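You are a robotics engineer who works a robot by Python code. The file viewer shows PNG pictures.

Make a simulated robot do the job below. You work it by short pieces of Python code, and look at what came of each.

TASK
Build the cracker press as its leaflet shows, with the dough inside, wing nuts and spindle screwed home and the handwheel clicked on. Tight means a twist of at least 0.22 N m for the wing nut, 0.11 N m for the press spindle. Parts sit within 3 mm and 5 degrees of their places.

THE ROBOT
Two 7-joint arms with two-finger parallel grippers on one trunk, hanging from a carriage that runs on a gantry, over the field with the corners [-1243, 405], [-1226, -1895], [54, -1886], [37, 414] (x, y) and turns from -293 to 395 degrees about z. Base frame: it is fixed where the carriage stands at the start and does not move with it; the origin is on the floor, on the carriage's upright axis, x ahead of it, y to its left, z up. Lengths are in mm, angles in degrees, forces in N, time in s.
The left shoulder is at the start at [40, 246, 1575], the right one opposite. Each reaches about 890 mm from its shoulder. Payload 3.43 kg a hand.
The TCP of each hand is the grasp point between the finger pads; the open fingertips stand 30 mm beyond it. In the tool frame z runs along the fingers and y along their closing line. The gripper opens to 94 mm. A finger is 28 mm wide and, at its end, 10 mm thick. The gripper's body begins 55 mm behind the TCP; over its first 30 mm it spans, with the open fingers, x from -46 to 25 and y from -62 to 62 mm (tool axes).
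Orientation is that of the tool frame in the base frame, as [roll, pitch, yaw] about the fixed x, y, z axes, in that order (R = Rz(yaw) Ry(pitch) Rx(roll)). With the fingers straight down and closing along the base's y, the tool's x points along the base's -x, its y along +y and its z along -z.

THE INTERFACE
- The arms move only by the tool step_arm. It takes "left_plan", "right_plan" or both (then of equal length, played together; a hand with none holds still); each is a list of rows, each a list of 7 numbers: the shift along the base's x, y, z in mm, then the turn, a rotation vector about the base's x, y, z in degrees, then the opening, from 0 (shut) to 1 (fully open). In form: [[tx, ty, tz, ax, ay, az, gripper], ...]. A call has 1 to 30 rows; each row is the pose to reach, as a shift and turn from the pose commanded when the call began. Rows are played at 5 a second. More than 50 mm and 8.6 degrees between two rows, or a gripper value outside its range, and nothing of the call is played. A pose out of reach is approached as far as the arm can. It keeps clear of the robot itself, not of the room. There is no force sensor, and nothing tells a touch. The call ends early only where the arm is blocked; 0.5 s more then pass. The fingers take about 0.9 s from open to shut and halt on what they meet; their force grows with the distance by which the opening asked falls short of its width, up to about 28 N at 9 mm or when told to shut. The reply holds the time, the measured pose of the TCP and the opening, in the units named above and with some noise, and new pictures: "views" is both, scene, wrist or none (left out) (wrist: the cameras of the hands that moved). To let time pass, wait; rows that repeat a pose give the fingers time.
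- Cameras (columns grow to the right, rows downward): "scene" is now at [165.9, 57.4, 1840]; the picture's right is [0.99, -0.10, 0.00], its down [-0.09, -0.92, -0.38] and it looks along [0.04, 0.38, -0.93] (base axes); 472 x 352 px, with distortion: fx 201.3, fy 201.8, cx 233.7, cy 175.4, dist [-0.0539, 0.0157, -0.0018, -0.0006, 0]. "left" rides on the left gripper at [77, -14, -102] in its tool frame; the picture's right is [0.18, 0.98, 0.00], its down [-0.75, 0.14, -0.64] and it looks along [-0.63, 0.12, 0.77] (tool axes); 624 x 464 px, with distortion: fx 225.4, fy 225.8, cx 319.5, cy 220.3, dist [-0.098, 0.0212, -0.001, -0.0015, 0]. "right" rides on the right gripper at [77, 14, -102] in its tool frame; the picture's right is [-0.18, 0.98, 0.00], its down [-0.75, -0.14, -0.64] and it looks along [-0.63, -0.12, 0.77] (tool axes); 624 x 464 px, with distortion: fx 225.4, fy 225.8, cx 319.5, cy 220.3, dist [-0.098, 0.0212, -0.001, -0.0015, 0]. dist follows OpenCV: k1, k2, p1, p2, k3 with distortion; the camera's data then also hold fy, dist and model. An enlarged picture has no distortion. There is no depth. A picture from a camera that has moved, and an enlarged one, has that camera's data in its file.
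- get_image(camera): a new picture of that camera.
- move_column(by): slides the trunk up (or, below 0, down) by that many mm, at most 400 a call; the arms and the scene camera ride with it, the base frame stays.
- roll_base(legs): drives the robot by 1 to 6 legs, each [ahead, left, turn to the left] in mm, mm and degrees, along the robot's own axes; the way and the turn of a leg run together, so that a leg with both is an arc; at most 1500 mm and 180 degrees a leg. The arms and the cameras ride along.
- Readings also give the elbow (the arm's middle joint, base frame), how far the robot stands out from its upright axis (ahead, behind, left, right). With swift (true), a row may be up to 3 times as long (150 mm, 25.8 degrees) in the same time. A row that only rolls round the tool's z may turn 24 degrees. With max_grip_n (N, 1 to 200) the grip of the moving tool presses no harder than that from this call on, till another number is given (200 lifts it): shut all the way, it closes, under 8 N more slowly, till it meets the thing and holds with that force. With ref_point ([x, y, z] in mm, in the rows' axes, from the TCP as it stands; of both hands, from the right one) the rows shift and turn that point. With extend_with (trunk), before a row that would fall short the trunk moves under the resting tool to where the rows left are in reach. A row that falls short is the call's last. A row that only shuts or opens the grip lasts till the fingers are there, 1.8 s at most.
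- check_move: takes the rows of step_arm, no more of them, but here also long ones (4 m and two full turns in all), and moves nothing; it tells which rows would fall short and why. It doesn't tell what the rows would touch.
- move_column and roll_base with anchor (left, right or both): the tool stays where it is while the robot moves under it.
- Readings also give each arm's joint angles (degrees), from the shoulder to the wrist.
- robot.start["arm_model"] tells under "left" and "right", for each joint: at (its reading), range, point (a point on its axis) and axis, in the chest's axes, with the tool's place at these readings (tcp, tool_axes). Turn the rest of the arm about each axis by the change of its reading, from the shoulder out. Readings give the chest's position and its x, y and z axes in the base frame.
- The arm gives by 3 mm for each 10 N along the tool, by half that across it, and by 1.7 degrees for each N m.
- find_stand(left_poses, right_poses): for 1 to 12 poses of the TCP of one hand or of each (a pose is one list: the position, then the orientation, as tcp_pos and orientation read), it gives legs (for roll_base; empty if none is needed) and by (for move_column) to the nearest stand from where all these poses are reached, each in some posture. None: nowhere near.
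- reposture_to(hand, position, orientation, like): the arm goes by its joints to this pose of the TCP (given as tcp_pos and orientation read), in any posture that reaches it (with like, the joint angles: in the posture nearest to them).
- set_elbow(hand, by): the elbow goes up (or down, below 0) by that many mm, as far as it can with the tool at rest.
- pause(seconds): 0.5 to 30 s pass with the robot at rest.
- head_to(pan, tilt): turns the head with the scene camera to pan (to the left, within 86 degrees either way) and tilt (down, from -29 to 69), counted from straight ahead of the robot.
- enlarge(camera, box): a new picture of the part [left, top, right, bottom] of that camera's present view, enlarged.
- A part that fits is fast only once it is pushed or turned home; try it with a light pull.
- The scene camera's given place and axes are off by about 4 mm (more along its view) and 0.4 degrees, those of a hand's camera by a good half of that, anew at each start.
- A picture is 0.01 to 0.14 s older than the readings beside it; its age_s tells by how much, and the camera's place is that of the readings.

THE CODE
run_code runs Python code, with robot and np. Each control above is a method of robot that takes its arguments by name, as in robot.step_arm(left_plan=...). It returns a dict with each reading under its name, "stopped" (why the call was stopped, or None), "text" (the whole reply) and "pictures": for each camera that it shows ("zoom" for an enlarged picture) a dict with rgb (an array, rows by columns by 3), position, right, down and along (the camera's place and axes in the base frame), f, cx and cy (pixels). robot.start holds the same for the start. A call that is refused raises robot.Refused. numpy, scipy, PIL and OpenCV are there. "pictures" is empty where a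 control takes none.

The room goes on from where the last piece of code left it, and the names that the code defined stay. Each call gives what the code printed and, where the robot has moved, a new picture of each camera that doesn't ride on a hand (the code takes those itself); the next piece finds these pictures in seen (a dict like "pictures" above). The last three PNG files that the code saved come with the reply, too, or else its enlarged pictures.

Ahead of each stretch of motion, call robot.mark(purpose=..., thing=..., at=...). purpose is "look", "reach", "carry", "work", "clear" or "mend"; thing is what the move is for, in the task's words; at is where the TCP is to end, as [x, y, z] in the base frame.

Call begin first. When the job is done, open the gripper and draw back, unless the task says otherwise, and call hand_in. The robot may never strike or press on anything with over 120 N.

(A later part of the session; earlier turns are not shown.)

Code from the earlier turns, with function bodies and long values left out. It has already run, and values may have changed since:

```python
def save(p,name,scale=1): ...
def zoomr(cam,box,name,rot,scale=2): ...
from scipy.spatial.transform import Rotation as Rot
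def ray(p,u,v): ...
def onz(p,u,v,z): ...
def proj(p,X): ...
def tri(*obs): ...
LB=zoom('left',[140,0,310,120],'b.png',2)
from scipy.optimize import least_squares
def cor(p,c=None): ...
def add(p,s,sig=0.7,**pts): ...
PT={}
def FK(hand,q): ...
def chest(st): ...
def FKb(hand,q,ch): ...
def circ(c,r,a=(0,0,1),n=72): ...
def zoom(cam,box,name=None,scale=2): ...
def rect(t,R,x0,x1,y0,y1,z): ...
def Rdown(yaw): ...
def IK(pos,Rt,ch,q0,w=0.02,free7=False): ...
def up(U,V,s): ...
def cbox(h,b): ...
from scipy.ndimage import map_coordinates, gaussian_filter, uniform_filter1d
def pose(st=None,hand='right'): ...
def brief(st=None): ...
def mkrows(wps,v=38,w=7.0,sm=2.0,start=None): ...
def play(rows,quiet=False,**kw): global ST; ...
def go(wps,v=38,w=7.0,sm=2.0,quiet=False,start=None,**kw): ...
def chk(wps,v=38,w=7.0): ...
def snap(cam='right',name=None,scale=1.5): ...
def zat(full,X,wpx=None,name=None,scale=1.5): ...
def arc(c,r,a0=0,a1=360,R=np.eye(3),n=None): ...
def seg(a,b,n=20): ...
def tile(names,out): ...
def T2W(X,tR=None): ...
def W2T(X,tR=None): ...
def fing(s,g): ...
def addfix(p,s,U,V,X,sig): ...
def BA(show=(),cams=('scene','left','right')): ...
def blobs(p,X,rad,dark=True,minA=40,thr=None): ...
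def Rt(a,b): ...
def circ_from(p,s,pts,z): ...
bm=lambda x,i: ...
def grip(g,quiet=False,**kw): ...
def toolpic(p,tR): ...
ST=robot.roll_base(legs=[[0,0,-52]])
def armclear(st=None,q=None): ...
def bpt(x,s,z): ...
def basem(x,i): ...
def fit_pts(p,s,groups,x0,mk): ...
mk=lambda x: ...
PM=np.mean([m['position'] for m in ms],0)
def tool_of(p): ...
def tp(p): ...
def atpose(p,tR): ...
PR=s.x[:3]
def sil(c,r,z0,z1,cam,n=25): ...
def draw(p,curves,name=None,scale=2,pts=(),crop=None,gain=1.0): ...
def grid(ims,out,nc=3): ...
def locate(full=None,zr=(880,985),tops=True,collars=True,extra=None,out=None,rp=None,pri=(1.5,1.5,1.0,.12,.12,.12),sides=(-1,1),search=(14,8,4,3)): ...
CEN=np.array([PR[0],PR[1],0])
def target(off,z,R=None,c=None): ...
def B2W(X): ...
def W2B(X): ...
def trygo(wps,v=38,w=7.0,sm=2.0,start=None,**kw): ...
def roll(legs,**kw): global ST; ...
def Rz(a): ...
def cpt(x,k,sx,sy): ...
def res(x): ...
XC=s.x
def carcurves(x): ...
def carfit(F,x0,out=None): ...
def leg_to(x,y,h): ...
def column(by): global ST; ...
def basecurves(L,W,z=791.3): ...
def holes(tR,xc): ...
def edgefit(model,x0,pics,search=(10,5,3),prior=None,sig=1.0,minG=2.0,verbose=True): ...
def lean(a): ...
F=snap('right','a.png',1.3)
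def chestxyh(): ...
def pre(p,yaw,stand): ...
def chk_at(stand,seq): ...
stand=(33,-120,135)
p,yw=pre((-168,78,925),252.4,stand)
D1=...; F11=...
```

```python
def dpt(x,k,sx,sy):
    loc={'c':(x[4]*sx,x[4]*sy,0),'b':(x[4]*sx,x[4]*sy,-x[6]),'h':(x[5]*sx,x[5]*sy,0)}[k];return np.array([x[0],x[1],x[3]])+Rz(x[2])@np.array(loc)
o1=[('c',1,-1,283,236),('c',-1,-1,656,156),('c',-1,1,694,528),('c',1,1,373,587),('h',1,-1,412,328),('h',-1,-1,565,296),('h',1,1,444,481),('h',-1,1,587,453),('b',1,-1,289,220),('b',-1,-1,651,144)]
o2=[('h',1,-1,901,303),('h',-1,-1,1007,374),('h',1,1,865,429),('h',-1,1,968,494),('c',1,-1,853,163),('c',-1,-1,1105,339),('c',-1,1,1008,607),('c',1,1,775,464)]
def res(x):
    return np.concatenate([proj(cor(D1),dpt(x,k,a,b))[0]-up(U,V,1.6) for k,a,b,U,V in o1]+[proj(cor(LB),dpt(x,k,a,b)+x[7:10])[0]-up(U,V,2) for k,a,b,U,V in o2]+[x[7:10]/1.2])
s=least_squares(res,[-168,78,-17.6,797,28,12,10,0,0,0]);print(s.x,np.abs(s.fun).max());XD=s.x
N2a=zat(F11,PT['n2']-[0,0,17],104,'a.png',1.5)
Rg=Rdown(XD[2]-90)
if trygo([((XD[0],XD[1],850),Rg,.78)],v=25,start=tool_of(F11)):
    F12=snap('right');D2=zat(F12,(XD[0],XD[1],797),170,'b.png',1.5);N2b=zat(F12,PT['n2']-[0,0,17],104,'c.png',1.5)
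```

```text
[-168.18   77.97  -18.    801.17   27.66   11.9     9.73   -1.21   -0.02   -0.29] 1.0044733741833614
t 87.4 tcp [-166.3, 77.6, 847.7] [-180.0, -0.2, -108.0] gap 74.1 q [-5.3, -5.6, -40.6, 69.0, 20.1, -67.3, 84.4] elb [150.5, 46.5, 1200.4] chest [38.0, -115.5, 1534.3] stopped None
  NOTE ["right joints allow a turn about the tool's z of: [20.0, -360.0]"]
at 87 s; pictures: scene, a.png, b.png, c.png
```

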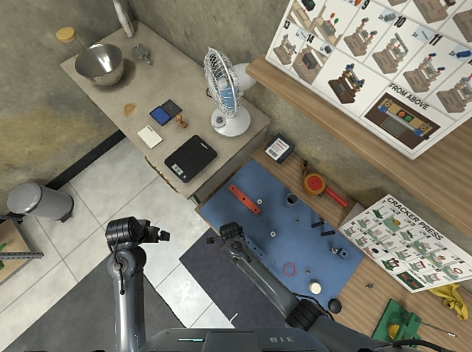

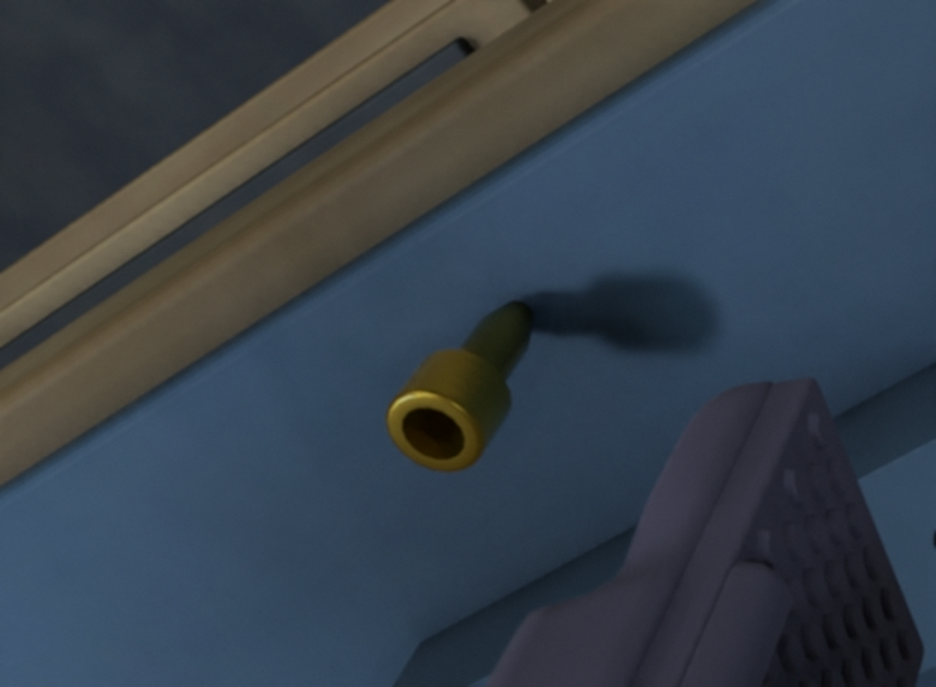

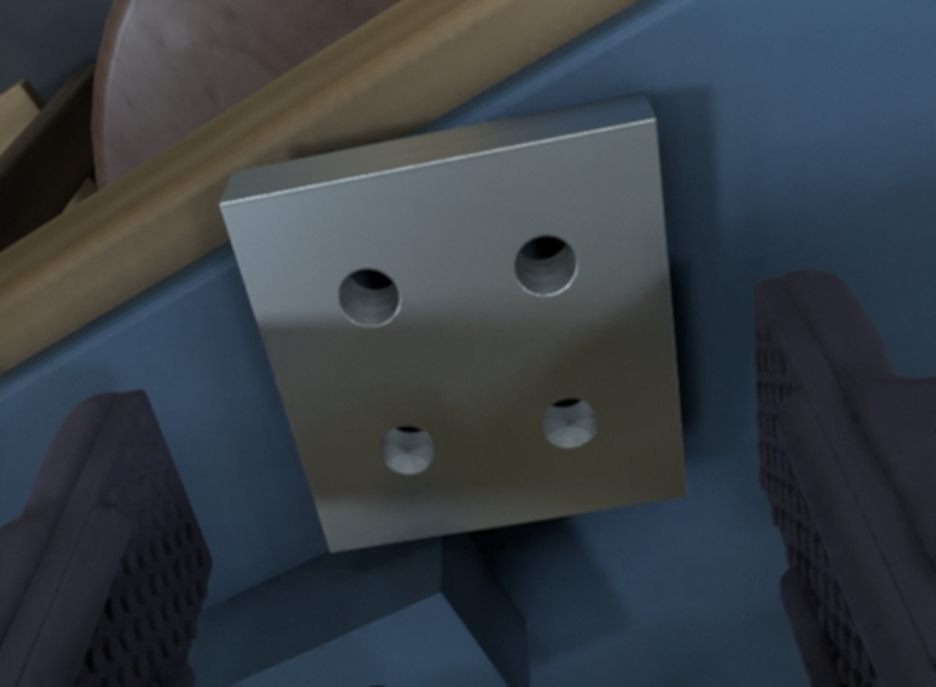

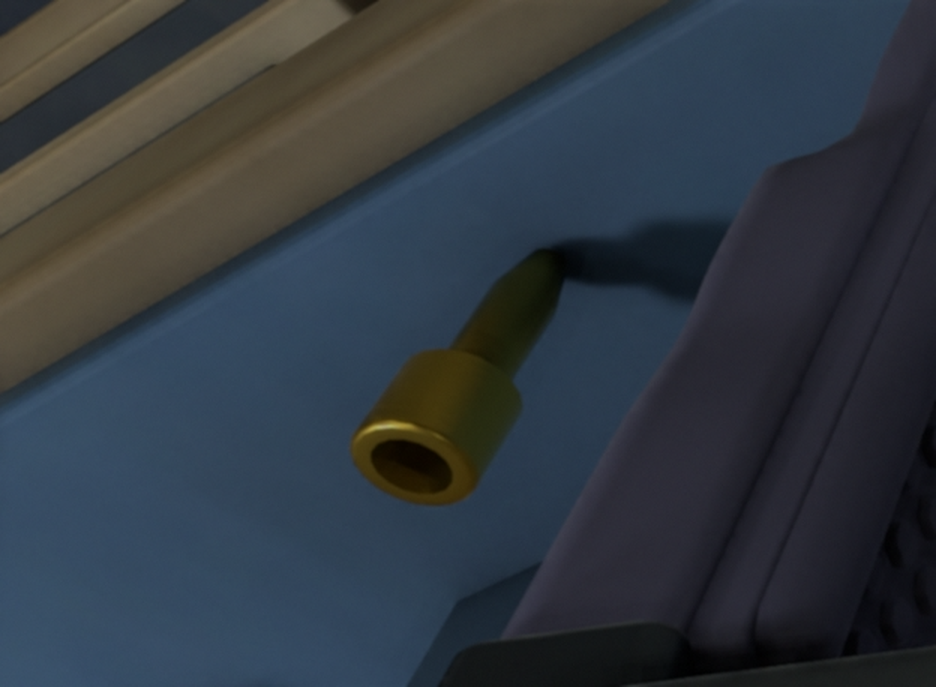

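```python
o3=[('c',1,-1,220,204),('c',-1,-1,656,119),('c',-1,1,687,496),('c',1,1,330,552),('h',1,-1,370,297),('h',-1,-1,546,265),('h',1,1,408,450),('h',-1,1,570,423),('b',1,-1,231,174),('b',-1,-1,648,94)]
s=least_squares(lambda x:np.concatenate([proj(cor(D2),dpt([*x[:4],28,x[4],x[5]],k,a,b))[0]-up(U,V,1.5) for k,a,b,U,V in o3]),[-168,78,-18,798,12,10]);print(s.x,np.abs(s.fun).max());XD=s.x
Rg=Rdown(XD[2]-90)
robot.mark(purpose='reach',thing='die plate',at=[float(XD[0]),float(XD[1]),float(XD[3]+23.7)])
go([((XD[0],XD[1],XD[3]+23.7),Rg,.72)],v=14,start=tool_of(F12))
grip(0)
F=snap('right')
def diecurves(x):
    R=Rot.from_rotvec(np.radians(x[3:6])).as_matrix();f=lambda P:np.array(P)@R.T+x[:3];h=28
    return [f(arc([a*12,b*12,0],4.2,n=30)) for a in(-1,1) for b in(-1,1)]+[f(seg([h,-h+2,0],[h,h-2,0])),f(seg([-h,-h+2,0],[-h,h-2,0])),f(seg([17,-h,0],[h-2,-h,0],8)),f(seg([17,h,0],[h-2,h,0],8))]
def diefit(F,x0,out=None):
    P_=tp(zat(F,T2W([0,0,26],tool_of(F)),170))
    x=edgefit(lambda x,i:diecurves(x),x0,[P_],search=(12,6,4,3),prior=[5,5,5,2,2,2],minG=.7)
    if out: draw(P_,diecurves(x),out,1.3)
    return x
xd=diefit(F,[0,0,23.7,0,0,0],'a.png')
```

```text
[-168.32   79.2   -17.97  797.23   12.07   10.46] 0.8887708054595009
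t 88.5 tcp [-170.2, 78.0, 822.8] [-180.0, -0.2, -108.0] gap 68.1 q [-3.4, -7.9, -38.1, 61.3, 17.9, -62.2, 84.8] elb [135.1, 43.7, 1203.8] chest [37.9, -115.5, 1534.3] stopped None
  NOTE ["right joints allow a turn about the tool's z of: [10.0, -360.0]"]
t 89.8 tcp [-169.8, 77.9, 822.7] [-179.9, -0.2, -108.0] gap 55.5 q [-3.4, -7.9, -38.1, 61.2, 17.9, -62.4, 84.8] elb [135.1, 43.7, 1203.8] chest [37.9, -115.5, 1534.3] stopped None
  NOTE ["right joints allow a turn about the tool's z of: [10.0, -360.0]"]
fit [ 0.59 -0.21 24.5  -0.28  0.05 -0.01] n 176 med px 0.51
at 90 s; pictures: scene, a.png
```

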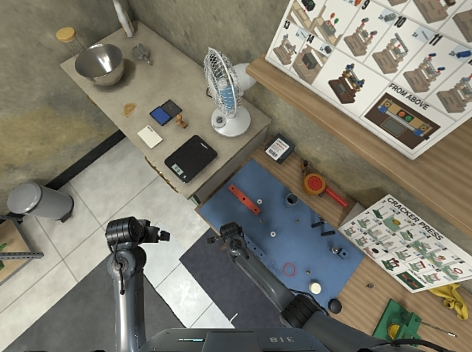

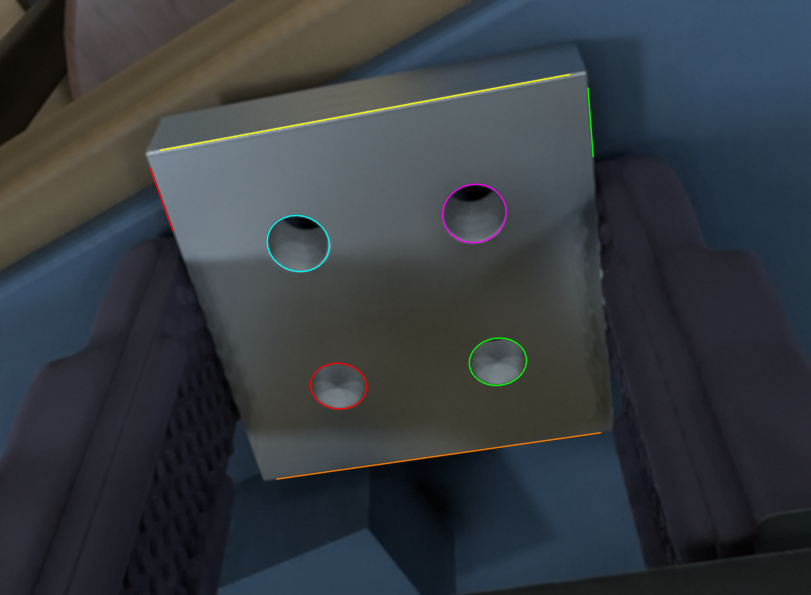

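```python
t,R=pose();RPr=Rdown(PR[2]+90)
robot.mark(purpose='carry',thing='die plate',at=[617.4,283,893])
w=[(t+[0,0,45],None,0,22),((-60,215,915),Rdown(240),0),((200,300,935),Rdown(212),0),((480,275,945),RPr,0),((617,283,945),RPr,0,26)]
if trygo(w,v=34):
    armclear();tR,F=locate(zr=(885,985),collars=False,out='a.png');save(F,'b.png',1.3)
    xd=diefit(F,xd)
```

```text
t 97.7 tcp [616.0, 285.0, 945.1] [-179.9, 0.3, -175.8] gap 55.5 q [-28.6, 20.1, 94.3, 52.6, -62.3, -59.3, 94.7] elb [390.6, 82.9, 1268.8] chest [38.0, -115.5, 1534.8] stopped None
  NOTE ["right joints allow a turn about the tool's z of: [240.0, -330.0]"]
{'pNfore': 122, 'pNj5': 107, 'pNj6': 103, 'pNflange': 56, 'pFfore': 176, 'pFj5': 170, 'pFj6': 102, 'pFflange': 54}
fit [-1.51 -0.24  0.5   0.04  0.1   0.02] n 220 med px 0.27
located tcp [616.07 284.07 945.57] [-179.97    0.31 -175.83] | reading [616.0, 285.0, 945.1] [-179.9, 0.3, -175.8]
fit [ 0.46 -0.24 24.86  0.37  0.38  0.48] n 176 med px 0.67
at 98 s; pictures: scene, a.png, b.png
```

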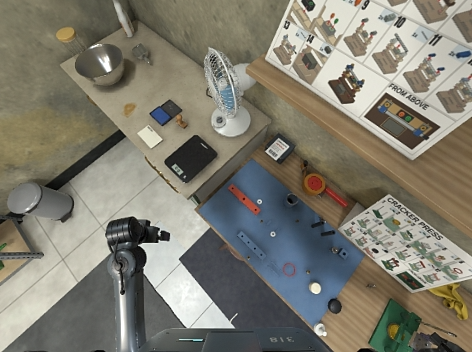

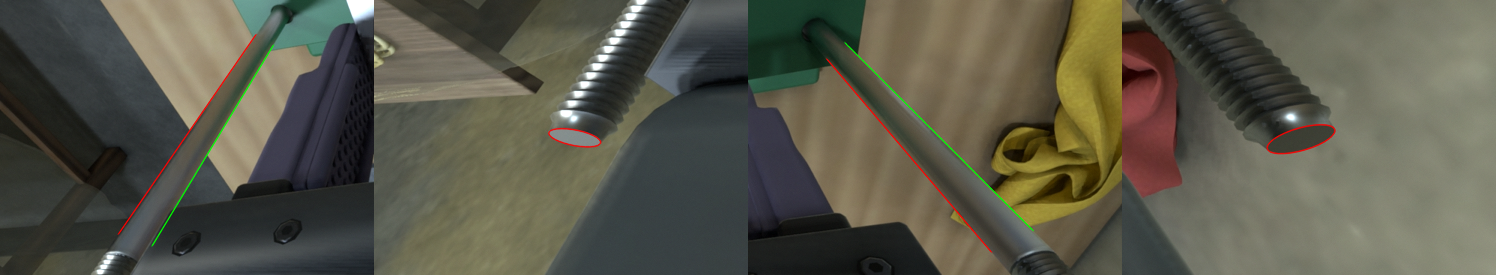

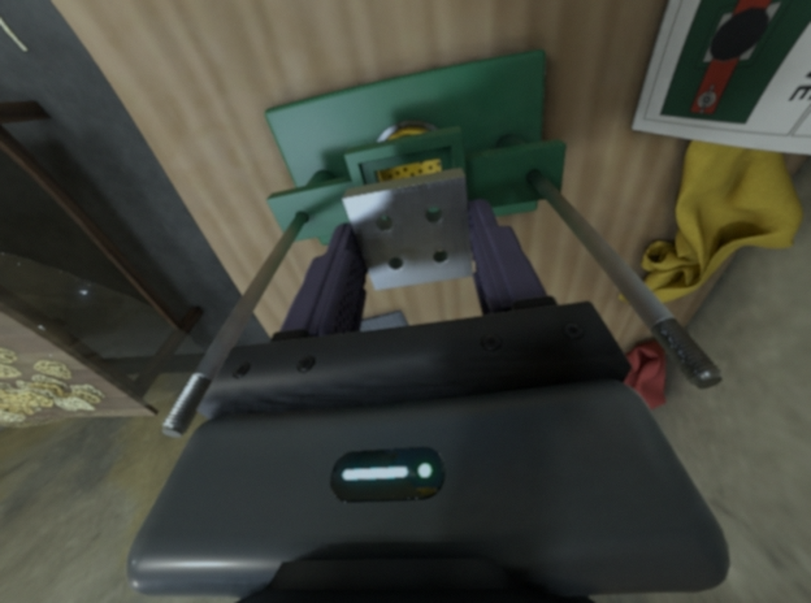

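```python
Pc=atpose(zat(F,B2W([0,15,862])[0],120),tR);Pc2=atpose(zat(F,B2W([0,0,858])[0],260),tR)
def pocket(x,i=0):
    a,b,c,dp,dw,H,L,w=XC[4:12];f=lambda P:B2W(np.array(P)@Rz(x[2]).T+[x[0],x[1],x[3]])
    if i==0: return [f(seg([-b+2,b,0],[b-2,b,0])),f(seg([-b,8,0],[-b,b-2,0],12)),f(seg([b,8,0],[b,b-2,0],12)),f(seg([-c+2,c,-dp],[c-2,c,-dp]))]
    return [f(seg([-100,-14,-dw],[-100,14,-dw])),f(seg([100,-4,-dw],[100,14,-dw])),f(seg([-36,20,-.5],[-36,33,-.5],8)),f(seg([36,20,-.5],[36,33,-.5],8))]
xp=edgefit(pocket,[0,0,0,862.3],[Pc,Pc2],search=(8,5,3),prior=[2,2,1,1.0],minG=.7)
grid([draw(Pc,pocket(xp,0),None,1.2,gain=1.6),draw(Pc2,pocket(xp,1),None,1.2,gain=1.6)],'a.png')
```

```text
fit [ -0.58  -0.32  -0.19 863.57] n 114 med px 0.61
at 98 s; pictures: a.png
```

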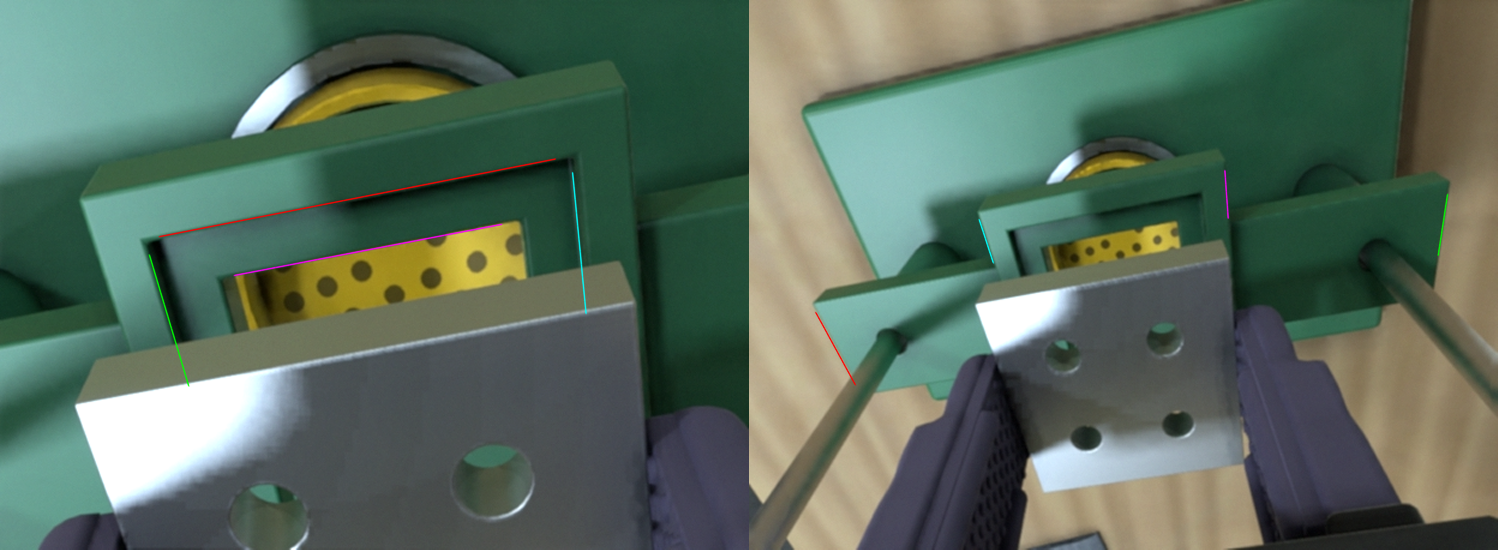

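```python
def pocket(x,i=0):
    b,c,dp,dw=x[4],x[4]-8,4,4;f=lambda P:B2W(np.array(P)@Rz(x[2]).T+[x[0],x[1],x[3]])
    if i==0: return [f(seg([-b+2,b,0],[b-2,b,0])),f(seg([-b,12,0],[-b,b-2,0],12)),f(seg([b,14,0],[b,b-2,0],12)),f(seg([-c+2,c,-dp],[c-2,c,-dp]))]
    return [f(seg([-100,-14,-dw],[-100,14,-dw])),f(seg([100,-4,-dw],[100,14,-dw])),f(seg([-36,20,-.5],[-36,33,-.5],8)),f(seg([36,20,-.5],[36,33,-.5],8))]
xp=edgefit(pocket,[-.5,0,0,862.3,29.1],[Pc,Pc2],search=(6,4,3),prior=[2,2,1,.3,.5],minG=.7)
CP=B2W([xp[0],xp[1],0])[0]
Rd=Rot.from_rotvec(np.radians(xd[3:6]*[.5,.5,0])).as_matrix();RD_=Rdown(PR[2]+90+xp[2])@Rd.T;offd=xd[:3]+[0,0,10]
go([(target(offd,866,RD_,CP),RD_,0)],v=20,start=tR)
tR,F=locate(zr=(885,985),collars=False)
xd=diefit(F,xd);offd=xd[:3]+[0,0,10];print('die bottom',W2B(T2W(offd,tR)),'pocket',xp)
Pc=atpose(zat(F,B2W([0,5,862])[0],190),tR)
draw(Pc,pocket(xp,0)+[T2W(c,tR) for c in diecurves(xd)[4:]],'a.png',1.5,gain=1.5)
```

```text
fit [ -0.96  -0.57  -0.29 862.69  28.66] n 118 med px 0.8
t 98.9 tcp [620.1, 281.8, 899.5] [179.8, -0.1, -176.3] gap 55.5 q [-28.3, 23.3, 89.3, 40.6, -51.0, -51.7, 85.8] elb [401.4, 101.6, 1273.7] chest [38.0, -115.4, 1534.8] stopped None
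  NOTE ["right joints allow a turn about the tool's z of: [220.0, -360.0]"]
fit [-1.64  1.2   0.   -0.01  0.08  0.03] n 159 med px 0.25
located tcp [619.3  281.99 900.15] [ 179.76   -0.11 -176.24] | reading [620.1, 281.8, 899.5] [179.8, -0.1, -176.3]
fit [ 0.55 -0.23 24.82  0.41  0.22  0.39] n 176 med px 0.73
die bottom [[ -1.33  -1.17 865.32]] pocket [ -0.96  -0.57  -0.29 862.69  28.66]
at 99 s; pictures: scene, a.png
```

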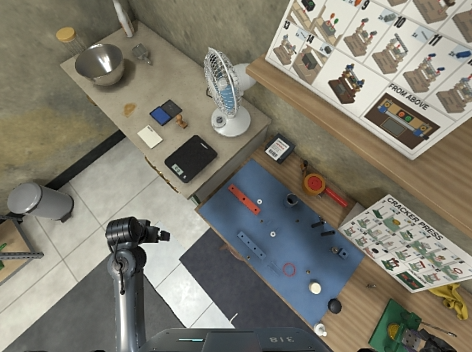

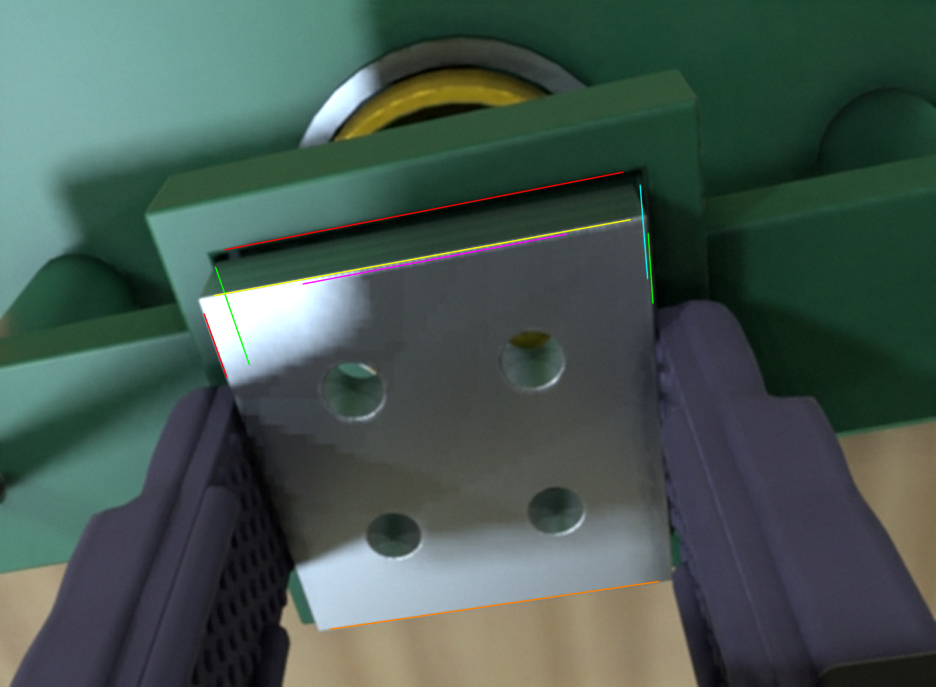

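```python
pk=W2B([onz(cor(Pc),*up(U,V,1.5),862.7) for U,V in((208,255),(647,169))]);fr=W2B([onz(cor(Pc),*up(U,V,1.5),862.7) for U,V in((145,215),(697,96))]);print(pk,fr)
hw=np.linalg.norm(pk[1]-pk[0])/2;cu=pk[:,0].mean();cv=pk[:,1].mean()-hw;ya=np.degrees(np.arctan2(*(pk[1]-pk[0])[[1,0]]));print(hw,cu,cv,ya)
```

```text
[[-29.87  27.91 862.7 ]
 [ 28.92  27.68 862.7 ]] [[-36.13  34.54 862.7 ]
 [ 35.64  35.13 862.7 ]]
29.393517074520556 -0.4730538542703471 -1.595229533344284 -0.22221922956466597
at 99 s; pictures: none, as the robot has not moved
```

```python
CP=B2W([-0.45,-1.05,0])[0]
go([(target(offd,864,tR[1],CP),None,0,3),(target(offd,858.2,tR[1],CP),None,0,3)],sm=1,start=tR)
tR,F=locate(zr=(885,985),collars=False,tops=False,extra=[(B2W([0,30,862])[0],130,[B2W(seg([-27,27.8,862.7],[27,27.8,862.7]))])])
xd=diefit(F,xd);offd=xd[:3]+[0,0,10];print('die bottom',W2B(T2W(offd,tR)))
Pc=atpose(zat(F,B2W([0,5,862])[0],190),tR)
draw(Pc,[],'a.png',1.3,gain=1.5)
```

```text
t 100.0 tcp [620.7, 283.7, 898.4] [-179.3, -0.1, -176.2] gap 55.6 q [-28.1, 24.0, 88.7, 39.5, -50.3, -52.2, 85.6] elb [400.9, 105.5, 1275.5] chest [38.9, -115.5, 1536.6] stopped None
  NOTE ["right joints allow a turn about the tool's z of: [220.0, -360.0]"]
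fit [-1.62 -0.37  1.62 -0.01 -0.    0.01] n 180 med px 0.27
located tcp [619.44 282.63 899.22] [-179.21   -0.11 -176.21] | reading [620.7, 283.7, 898.4] [-179.3, -0.1, -176.2]
fit [ 0.57 -0.05 24.37  1.27  0.3   0.46] n 176 med px 0.75
die bottom [[ -1.14  -1.33 864.86]]
at 100 s; pictures: scene, a.png
```

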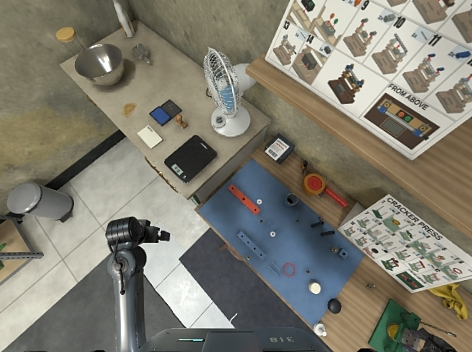

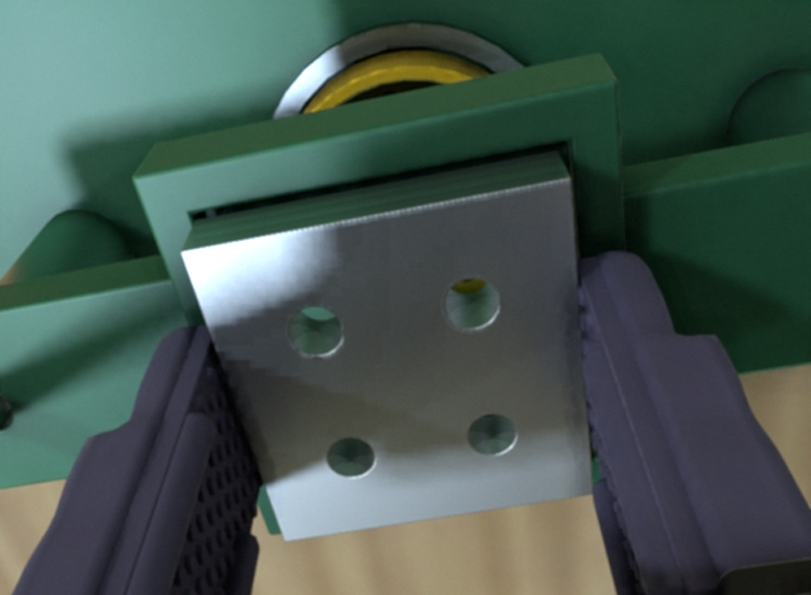

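```python
def dB(u,v,z): return B2W([u,v,z])[0]-CEN
robot.mark(purpose='mend',thing='die plate',at=[618.5,283.3,895])
play([[*dB(0.2,0.3,6.8),0,0,0,0],[*dB(0.5,1.1,7.3),0,0,0,0],[*dB(0.6,1.2,5.5),0,0,0,0],[*dB(0.6,1.2,3.5),0,0,0,0],[*dB(0.6,1.2,2.0),0,0,0,0]])
tR,F=locate(zr=(885,985),collars=False,tops=False,extra=[(B2W([0,30,862])[0],130,[B2W(seg([-27,28.5,864.6],[27,28.5,864.6]))])])
xd=diefit(F,xd);offd=xd[:3]+[0,0,10];print('die bottom',W2B(T2W(offd,tR)))
Pc=atpose(zat(F,B2W([0,5,862])[0],190),tR)
draw(Pc,[],'a.png',1.3,gain=1.5)
```

```text
t 101.3 tcp [618.9, 283.5, 896.7] [180.0, 0.0, -176.2] gap 55.5 q [-28.0, 23.5, 88.7, 40.0, -50.0, -51.4, 85.4] elb [400.2, 102.9, 1274.2] chest [38.6, -115.9, 1536.4] stopped None
  NOTE ["right joints allow a turn about the tool's z of: [220.0, -360.0]"]
fit [-1.08 -0.21  3.36 -0.02 -0.1  -0.01] n 180 med px 0.3
located tcp [618.05 283.02 898.84] [ 179.96    0.1  -176.33] | reading [618.9, 283.5, 896.7] [180.0, 0.0, -176.2]
fit [ 0.6  -0.11 24.26  1.46  0.15  0.45] n 176 med px 0.75
die bottom [[ -0.22  -0.07 864.57]]
at 101 s; pictures: scene, a.png
```

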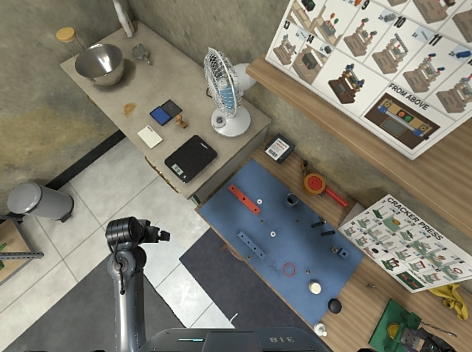

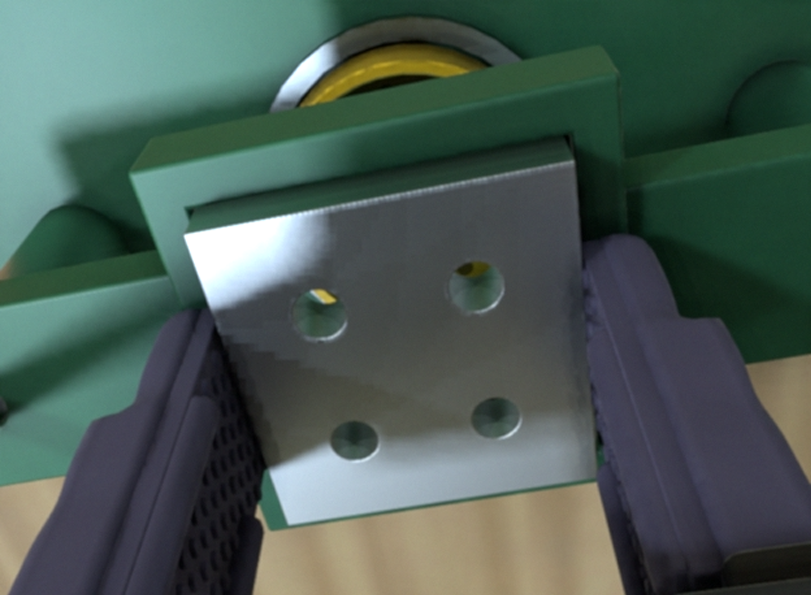

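```python
q=cor(tp(Pc))
def res(x,pts,h,s=1.3):
    R=Rot.from_rotvec(np.radians(x[3:6])).as_matrix()
    return np.concatenate([proj(q,x[:3]+R@[a*h,b*h,0])[0]-up(U,V,s) for a,b,U,V in pts]+[x[3:5]/.5])
sf=least_squares(res,[0,0,31,0,0,0],args=([(1,-1,130,174),(1,1,620,76),(-1,-1,267,530)],35.7));print(sf.x,sf.fun)
sd=least_squares(res,[0,0,24,0,0,0],args=([(1,-1,184,235),(1,1,575,161),(-1,-1,287,526),(-1,1,596,480)],28));print(sd.x,sd.fun)
```

```text
[ 0.    0.09 33.18  0.17  0.26  0.05] [-0.33 -0.93 -0.31  0.54  0.89  0.47  0.34  0.51]
[ 0.49 -0.22 24.12  0.47 -0.2   0.3 ] [-0.59 -0.57 -0.26  0.87  0.35 -0.42  0.72 -0.02  0.95 -0.4 ]
at 101 s; pictures: none, as the robot has not moved
```

```python
ims=[]
for X in ([28,-28,30],[28,28,30],[-30,-30,30]):
    u,v=proj(cor(tp(F)),X)[0];p=zoom('right',[u-26,v-19,u+26,v+19]);ims.append(draw(p,[],None,.8,gain=1.8))
grid(ims,'a.png')
```

```text
at 101 s; pictures: a.png
```

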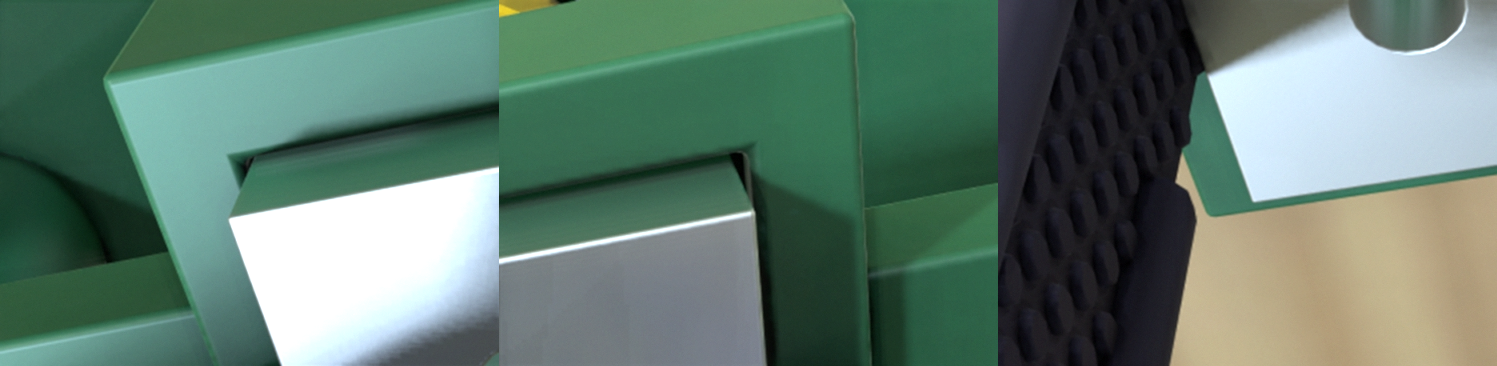

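```python
robot.mark(purpose='carry',thing='die plate',at=[618.5,283.3,894])
play([[0,0,-1.2,0,0,0,0],[0,0,-2.2,0,0,0,0]])
robot.mark(purpose='clear',thing='die plate',at=[617,283,945])
play([[0,0,0,0,0,0,0.68],[0,0,0,0,0,0,0.68]],quiet=True)
t,R=pose()
go([((617.4,283,945),RPr,0.68)],v=24)
tR,F=locate(zr=(885,985),collars=False)
Pd=atpose(zat(F,B2W([0,0,866])[0],150),tR)
def diew(x):
    R=Rz(x[2])@Rt(x[4],x[5]);f=lambda P:B2W(np.array(P)@R.T+[x[0],x[1],x[3]]);h=28
    return [f(arc([a*12,b*12,0],4.2,n=30)) for a in(-1,1) for b in(-1,1)]+[f(seg([h,-h+2,0],[h,h-2,0])),f(seg([-h,-h+2,0],[-h,h-2,0])),f(seg([-h+2,-h,0],[h-2,-h,0])),f(seg([-h+2,h,0],[h-2,h,0]))]
xw=edgefit(lambda x,i:diew(x),[-.3,-.3,0,869,0,0],[Pd],search=(14,8,4,3),prior=[3,3,2,3,2,2],minG=.7)
draw(Pd,diew(xw),'a.png',1.5,gain=1.3)
```

```text
t 101.8 tcp [618.9, 283.5, 896.7] [180.0, 0.0, -176.2] gap 55.5 q [-28.0, 23.6, 88.6, 39.9, -49.9, -51.4, 85.3] elb [397.2, 103.7, 1274.8] chest [38.7, -115.9, 1536.6] stopped None
  NOTE ["right joints allow a turn about the tool's z of: [220.0, -360.0]"]
t 103.9 tcp [615.6, 282.1, 943.5] [179.6, 0.0, -175.9] gap 63.8 q [-28.7, 19.8, 94.7, 52.6, -62.6, -58.9, 94.6] elb [390.9, 83.8, 1268.6] chest [38.5, -115.9, 1536.4] stopped None
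  NOTE ["right joints allow a turn about the tool's z of: [240.0, -330.0]"]
fit [-1.33  0.17  1.    0.07  0.04 -0.02] n 214 med px 0.27
located tcp [615.57 281.1  944.86] [ 179.58    0.02 -175.87] | reading [615.6, 282.1, 943.5] [179.6, 0.0, -175.9]
fit [ -1.27   0.03  -0.14 871.6    0.21   0.21] n 200 med px 0.48
at 104 s; pictures: scene, a.png
```

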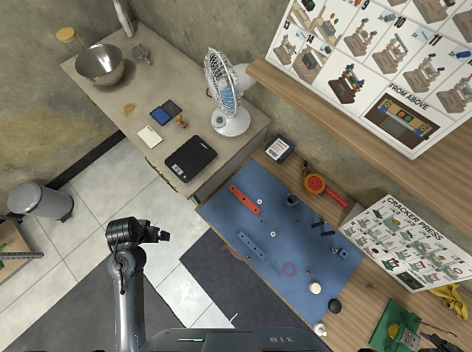

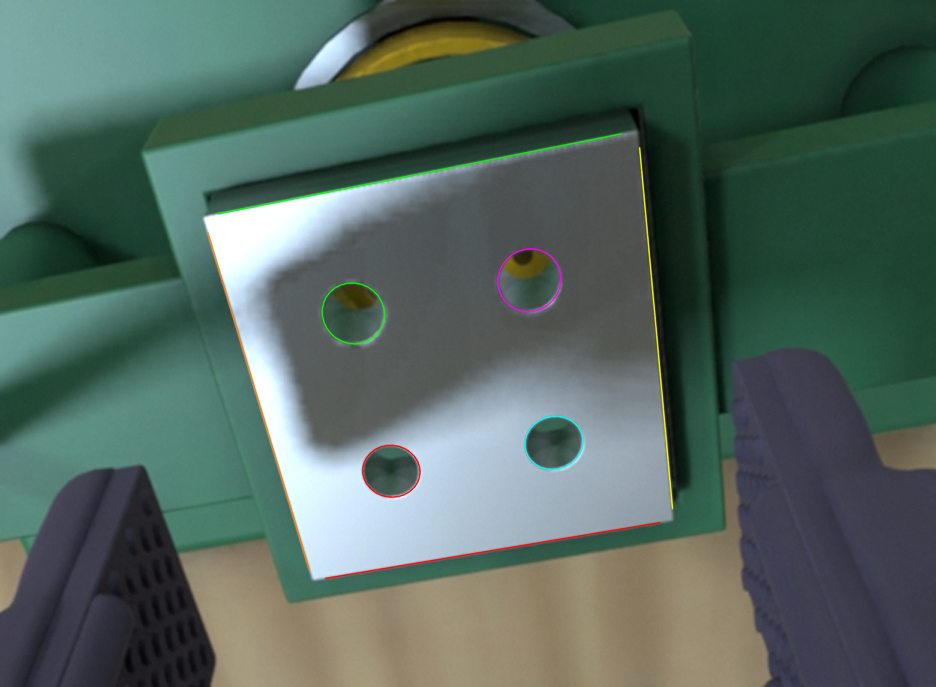

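```python
XW=xw.copy()
X,e=tri((cor(N2a),*up(434,431,1.5)),(cor(N2b),*up(411,465,1.5)),(cor(LB),*up(270,185,2)));print(X,e)
def noz(x,cam,R=np.eye(3)):
    # x: top centre(3), r head, h head, r shank, r bore
    c=np.array(x[:3]);d=cam-c;a=np.degrees(np.arctan2(d[1],d[0]))
    return [arc(c,x[6],n=30),arc(c-[0,0,.4],x[3],a+100,a+260)]+sil(c,x[3],c[2]-2,c[2]-x[4]+1.5,cam,10)+sil(c,x[5],c[2]-x[4]-7,c[2]-x[4]-13,cam,8)+[arc(c-[0,0,x[4]],x[3],a-70,a+70)]
ims=[]
for P_,uv in ((N2b,(411,465)),(N2a,(434,431))):
    c=onz(cor(P_),*up(*uv,1.5),820.5)
    xn=edgefit(lambda x,i:noz(x,cor(P_)['position']),[*c,6,13,3.8,4],[P_],search=(12,6,3),prior=[5,5,.01,3,5,3,3],minG=1)
    ims.append(draw(P_,noz(xn,cor(P_)['position'])+[arc([xn[0],xn[1],785.3],2),arc([xn[0],xn[1],792],xn[5])],None,1.5,gain=1.5,crop=(250,200,650,560)))
grid(ims,'a.png')
```

```text
[-44.56  69.17 819.15] [0.68, 0.51, 0.33]
fit [-46.71  68.88 820.5    5.73  11.01   3.3    3.68] n 115 med px 0.07
fit [-44.39  69.08 820.5    5.75  11.29   3.33   3.7 ] n 115 med px 0.12
at 104 s; pictures: a.png
```

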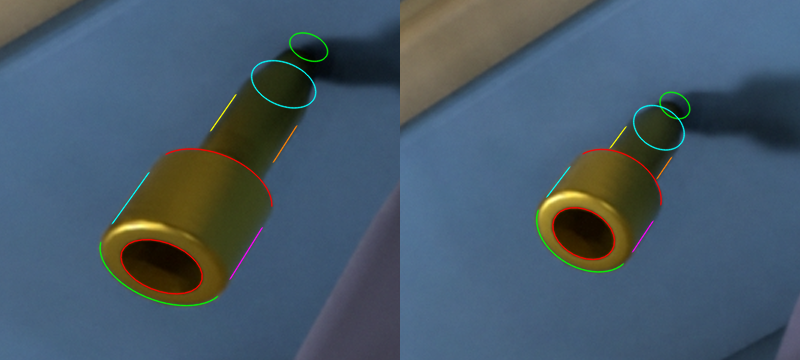

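```python
NZ=np.array([5.8,11.4,3.35,3.72]);NZTOP=819.3
def noz_on_mat(F,guess,out=None):
    P_=zat(F,np.array([guess[0],guess[1],NZTOP-8]),104);q=cor(P_)
    im=np.asarray(P_['rgb'],float);m=(im[...,0]>im[...,2]*1.25+4)
    def mdl(x,i): return noz([x[0],x[1],NZTOP,*NZ],q['position'])
    best=None
    g=gaussian_filter(m.astype(float),2)
    for dx in np.arange(-6,6.1,.5):
        for dy in np.arange(-6,6.1,.5):
            c=np.array([guess[0]+dx,guess[1]+dy,NZTOP]);a=proj(q,np.vstack([arc(c,4.9,n=24),arc(c-[0,0,10],4.9,n=24)]));b=proj(q,sil(c,7.3,NZTOP-1,NZTOP-10,q['position'],8)[0]);b=np.vstack([b,proj(q,sil(c,7.3,NZTOP-1,NZTOP-10,q['position'],8)[1])])
            d=q['position']-c;an=np.degrees(np.arctan2(d[1],d[0]));b=np.vstack([b,proj(q,arc(c,7.2,an+100,an+260,n=16))])
            sc=map_coordinates(g,[a[:,1],a[:,0]],order=1).mean()-map_coordinates(g,[b[:,1],b[:,0]],order=1).mean()
            if best is None or sc>best[0]: best=(sc,c)
    x=edgefit(mdl,best[1][:2],[P_],search=(8,4,3),minG=1)
    if out: draw(P_,mdl(x,0),out,1.0,gain=1.3)
    return np.array([x[0],x[1],NZTOP])
robot.mark(purpose='reach',thing='first nozzle (leaflet step 5)',at=[191,210,843])
if trygo([((520,275,945),None,.5),((300,245,925),Rdown(200),.3),((191,210,872),Rdown(210),.28,28)]):
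    F=snap('right');cn=noz_on_mat(F,PT['n4'],'a.png');print(cn,tool_of(F)[0])
```

```text
t 108.0 tcp [192.4, 207.7, 869.9] [-179.8, 0.1, -149.8] gap 26.9 q [-40.8, -3.4, 20.6, 101.0, -21.7, -59.7, 105.5] elb [320.1, -62.3, 1259.9] chest [37.5, -116.1, 1536.3] stopped None
  NOTE ["right joints allow a turn about the tool's z of: [20.0, -360.0]"]
fit [192.99 211.23] n 112 med px 0.27
[192.99 211.23 819.3 ] [193.27 208.95 869.38]
at 108 s; pictures: scene, a.png
```

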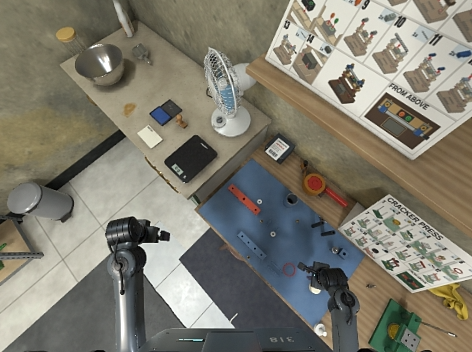

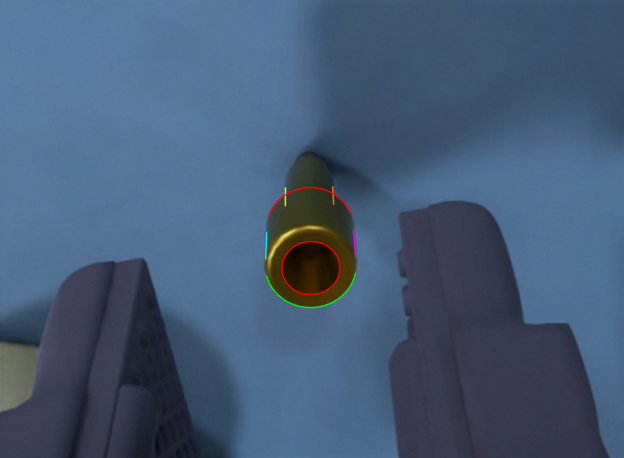

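```python
def noz_tool(x,cam=PM):
    # tool frame (z down): x = top centre(3), pitch about y
    R=Rot.from_euler('y',x[3],degrees=True).as_matrix()@np.diag([1,-1,-1.]);c=np.array(x[:3]);cl=(cam-c)@R
    cs=noz([0,0,0,*NZ],cl);cs[4]=sil(np.zeros(3),NZ[2],-NZ[1]-11,-NZ[1]-16,cl,8)[0];cs[5]=sil(np.zeros(3),NZ[2],-NZ[1]-11,-NZ[1]-16,cl,8)[1]
    return [k@R.T+c for k in cs]
def noz_in_hand(F,x0,out=None,prior=(4,4,1.5,3)):
    P_=tp(zat(F,T2W([0,0,36],tool_of(F)),104));cam=cor(P_)['position']
    x=edgefit(lambda x,i:noz_tool(x,cam),x0,[P_],search=(16,8,4,3),prior=prior,minG=1)
    if out: draw(P_,noz_tool(x,cam),out,1.2,gain=1.4)
    return x
def down_to_nozzle(cn,F,depth):
    t,R=tool_of(F);yaw=Rot.from_matrix(R).as_euler('xyz',degrees=True)[2]
    go([((cn[0],cn[1],NZTOP+30-depth),Rdown(yaw),.25)],v=14,start=(t,R))
    F=snap('right');x=noz_in_hand(F,[0,0,30-depth,0],'a.png',prior=(4,4,1.,.01));return x
xn=down_to_nozzle(cn,F,8.5)
```

```text
t 109.4 tcp [191.5, 210.0, 842.6] [-179.7, 0.1, -149.8] gap 23.9 q [-38.2, -1.9, 18.8, 94.8, -18.4, -56.5, 103.9] elb [318.7, -46.5, 1250.3] chest [37.6, -116.1, 1536.3] stopped None
  NOTE ["right joints allow a turn about the tool's z of: [30.0, -360.0]"]
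fit [-1.27 -0.57 23.27 -0.  ] n 115 med px 0.27
at 109 s; pictures: scene, a.png
```

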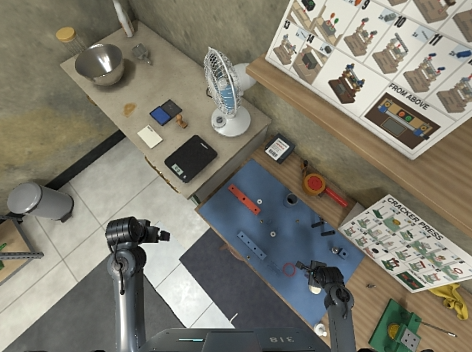

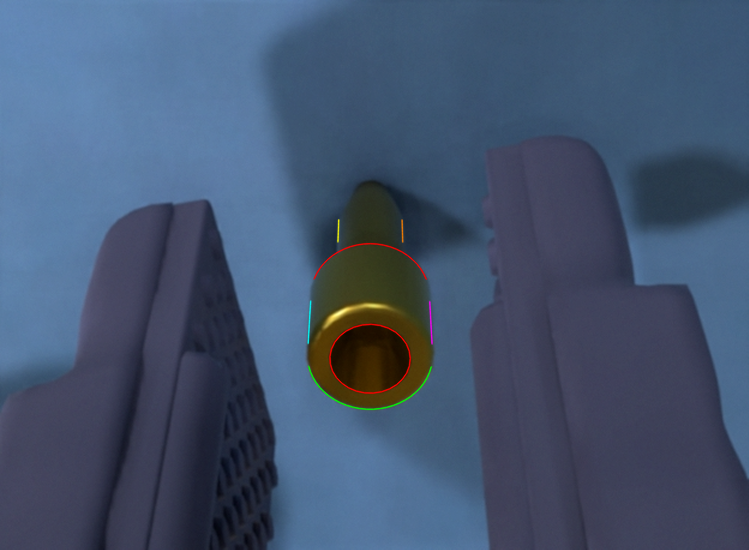

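```python
grip(0,max_grip_n=16)
F=snap('right');xn=noz_in_hand(F,[xn[0],0,xn[2],0],'a.png')
def hole(a,b,xw=None):
    xw=XW if xw is None else xw;return B2W(Rz(xw[2])@[12*a,12*b,0]+[xw[0],xw[1],xw[3]])[0]
def tip_of(xn,L=33.3): return np.array(xn[:3])+Rot.from_euler('y',xn[3],degrees=True).apply([0,0,L])
if 8<ST['right_finger_gap']<13:
    H=hole(-1,-1);t,R=pose();T=target(tip_of(xn),884,RPr,H)
    robot.mark(purpose='carry',thing='first nozzle',at=[float(T[0]),float(T[1]),906])
    if trygo([(t+[0,0,40],None,0,24),((330,250,945),Rdown(198),0),((520,268,955),RPr,0),(T+[0,0,6],RPr,0,26),(T,RPr,0,10)]):
        tR,F=locate(zr=(885,985),collars=False);xn=noz_in_hand(F,xn,'b.png');print('tip',W2B(T2W(tip_of(xn),tR)),'hole',W2B(H))
```

```text
t 110.9 tcp [191.4, 210.1, 842.6] [-179.8, 0.1, -149.8] gap 11.2 q [-38.2, -1.9, 18.8, 94.8, -18.4, -56.5, 103.9] elb [318.7, -46.5, 1250.3] chest [37.5, -116.1, 1536.3] stopped None
  NOTE ["right joints allow a turn about the tool's z of: [30.0, -360.0]"]
fit [-1.84 -0.41 24.43  0.34] n 85 med px 0.55
t 115.0 tcp [628.7, 273.0, 942.1] [179.9, -0.2, -175.9] gap 11.2 q [-39.8, 25.0, 78.4, 47.8, -64.9, -39.8, 109.1] elb [434.5, 75.8, 1304.7] chest [37.5, -116.1, 1536.3] stopped None
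  NOTE ["right joints allow a turn about the tool's z of: [240.0, -330.0]"]
fit [-1.88 -0.75  0.91  0.07  0.09 -0.  ] n 188 med px 0.26
located tcp [627.64 271.86 943.64] [ 179.94   -0.22 -175.9 ] | reading [628.7, 273.0, 942.1] [179.9, -0.2, -175.9]
fit [ 0.42 -0.81 22.61 -7.85] n 99 med px 1.56
tip [[-12.71 -13.28 888.02]] hole [[-13.3  -11.94 871.6 ]]
at 115 s; pictures: scene, a.png, b.png
```

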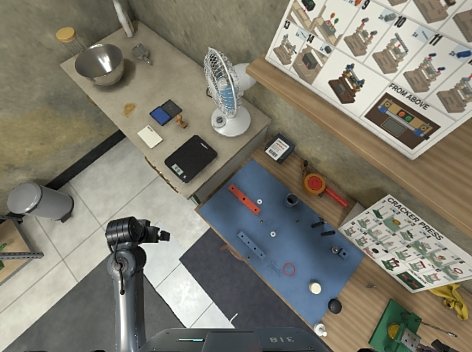

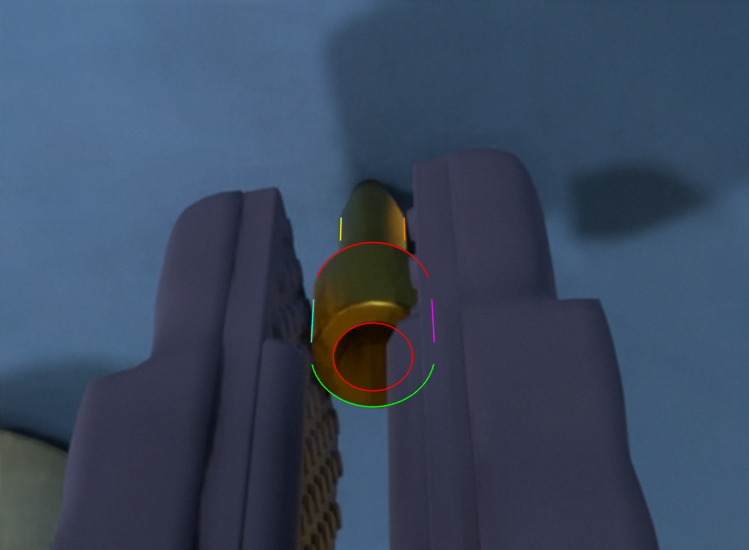

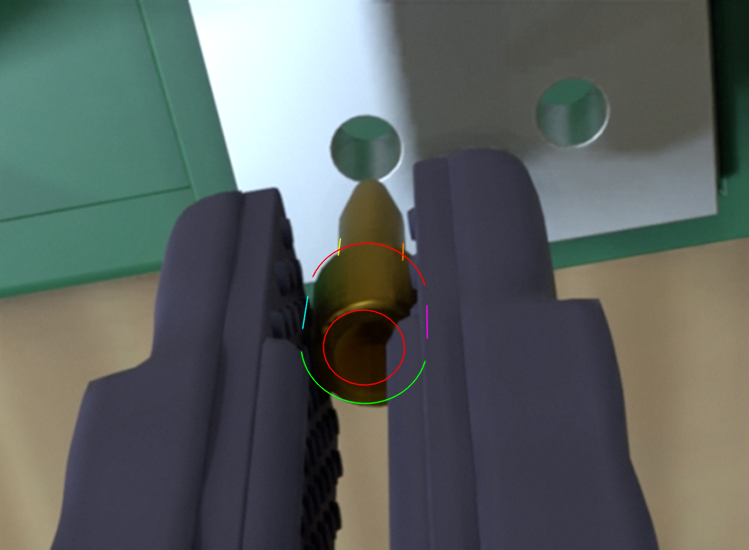

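```python
def tip_px(F,xn):
    P_=tp(zat(F,T2W([0,0,36],tool_of(F)),104));q=cor(P_);z=xn[2]+33.3
    f=lambda x,i:[seg([x[0],x[1]+s*2.25,z-1.5],[x[0],x[1]+s*3.2,z-6],8) for s in(-1,1)]+[arc([x[0],x[1],z],2.0,-50,50,n=10)]
    x=edgefit(f,[xn[0],-.4],[P_],search=(6,4,3),minG=1,prior=[1,1],verbose=False)
    return np.array([x[0],x[1],z]),P_,f(x,0)
def hole_here(F,tR,a,b):
    H=hole(a,b);P_=atpose(zat(F,H,104),tR)
    d=cor(P_)['position']-H;an=np.degrees(np.arctan2(d[1],d[0]))
    x=edgefit(lambda x,i:[arc([x[0],x[1],H[2]],4.2,an-135,an+135)],H[:2],[P_],search=(10,5,3),minG=1,verbose=False);return np.array([x[0],x[1],H[2]])
def aim(F,tR,xn,a,b,out='a.png'):
    tip,P_,cs=tip_px(F,xn);H=hole_here(F,tR,a,b)
    print('tip tool',tip,'tip press',W2B(T2W(tip,tR)),'hole',W2B(H),'model hole',W2B(hole(a,b)))
    if out: draw(P_,cs+[W2T(arc(H,4.2),tR)]+noz_tool(xn,cor(P_)['position'])[6:],out,1.0,gain=1.4)
    return tip,H
xn=np.array([-1.27,-.45,23.27,0]);tip,H=aim(F,tR,xn,-1,-1)
```

```text
tip tool [-1.18 -0.57 56.57] tip press [[-12.46 -10.33 887.07]] hole [[-13.34 -12.09 871.6 ]] model hole [[-13.3  -11.94 871.6 ]]
at 115 s; pictures: a.png
```

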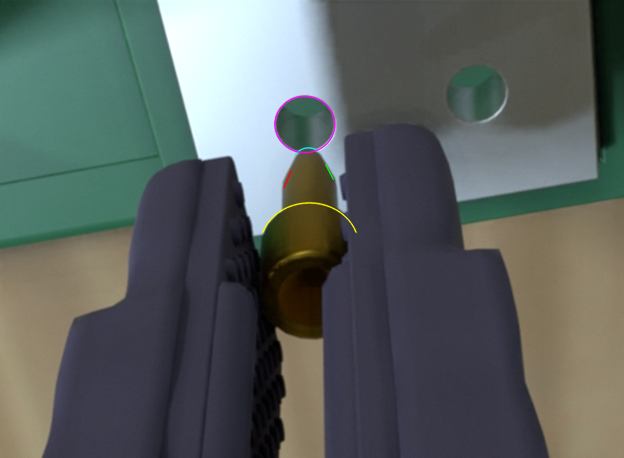

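```python
def insert_noz(tR,tip,H,xn,above=0.3):
    R=RPr;zt=H[2]+above-(33.3-NZ[1])
    go([(target(tip,H[2]+5,R,H),R,0,7),(target(tip,H[2]-6,R,H),R,0,5),(target(tip,zt,R,H),R,0,6)],sm=1.5,start=tR)
    tR2,F=locate(zr=(885,985),collars=False);print('head bottom z',T2W([*tip[:2],xn[2]+NZ[1]],tR2),W2B(T2W(tip,tR2)))
    draw(tp(zat(F,T2W([0,0,36],tool_of(F)),104)),noz_tool(xn,cor(tp(F))['position'])[6:],'a.png',1.0,gain=1.4);return tR2
tR=insert_noz(tR,tip,H,xn)
```

```text
t 116.7 tcp [632.4, 272.7, 905.1] [179.9, -0.2, -176.0] gap 11.2 q [-36.7, 28.4, 74.7, 36.3, -56.9, -35.8, 101.1] elb [432.8, 102.2, 1299.1] chest [37.6, -116.0, 1536.3] stopped None
  NOTE ["right joints allow a turn about the tool's z of: [220.0, -360.0]"]
fit [-0.89 -0.99  0.   -0.    0.07 -0.02] n 159 med px 0.35
located tcp [630.47 271.4  907.3 ] [ 179.95   -0.25 -175.97] | reading [632.4, 272.7, 905.1] [179.9, -0.2, -176.0]
head bottom z [631.53 270.93 872.63] [[-13.14 -13.09 850.73]]
at 117 s; pictures: scene, a.png
```

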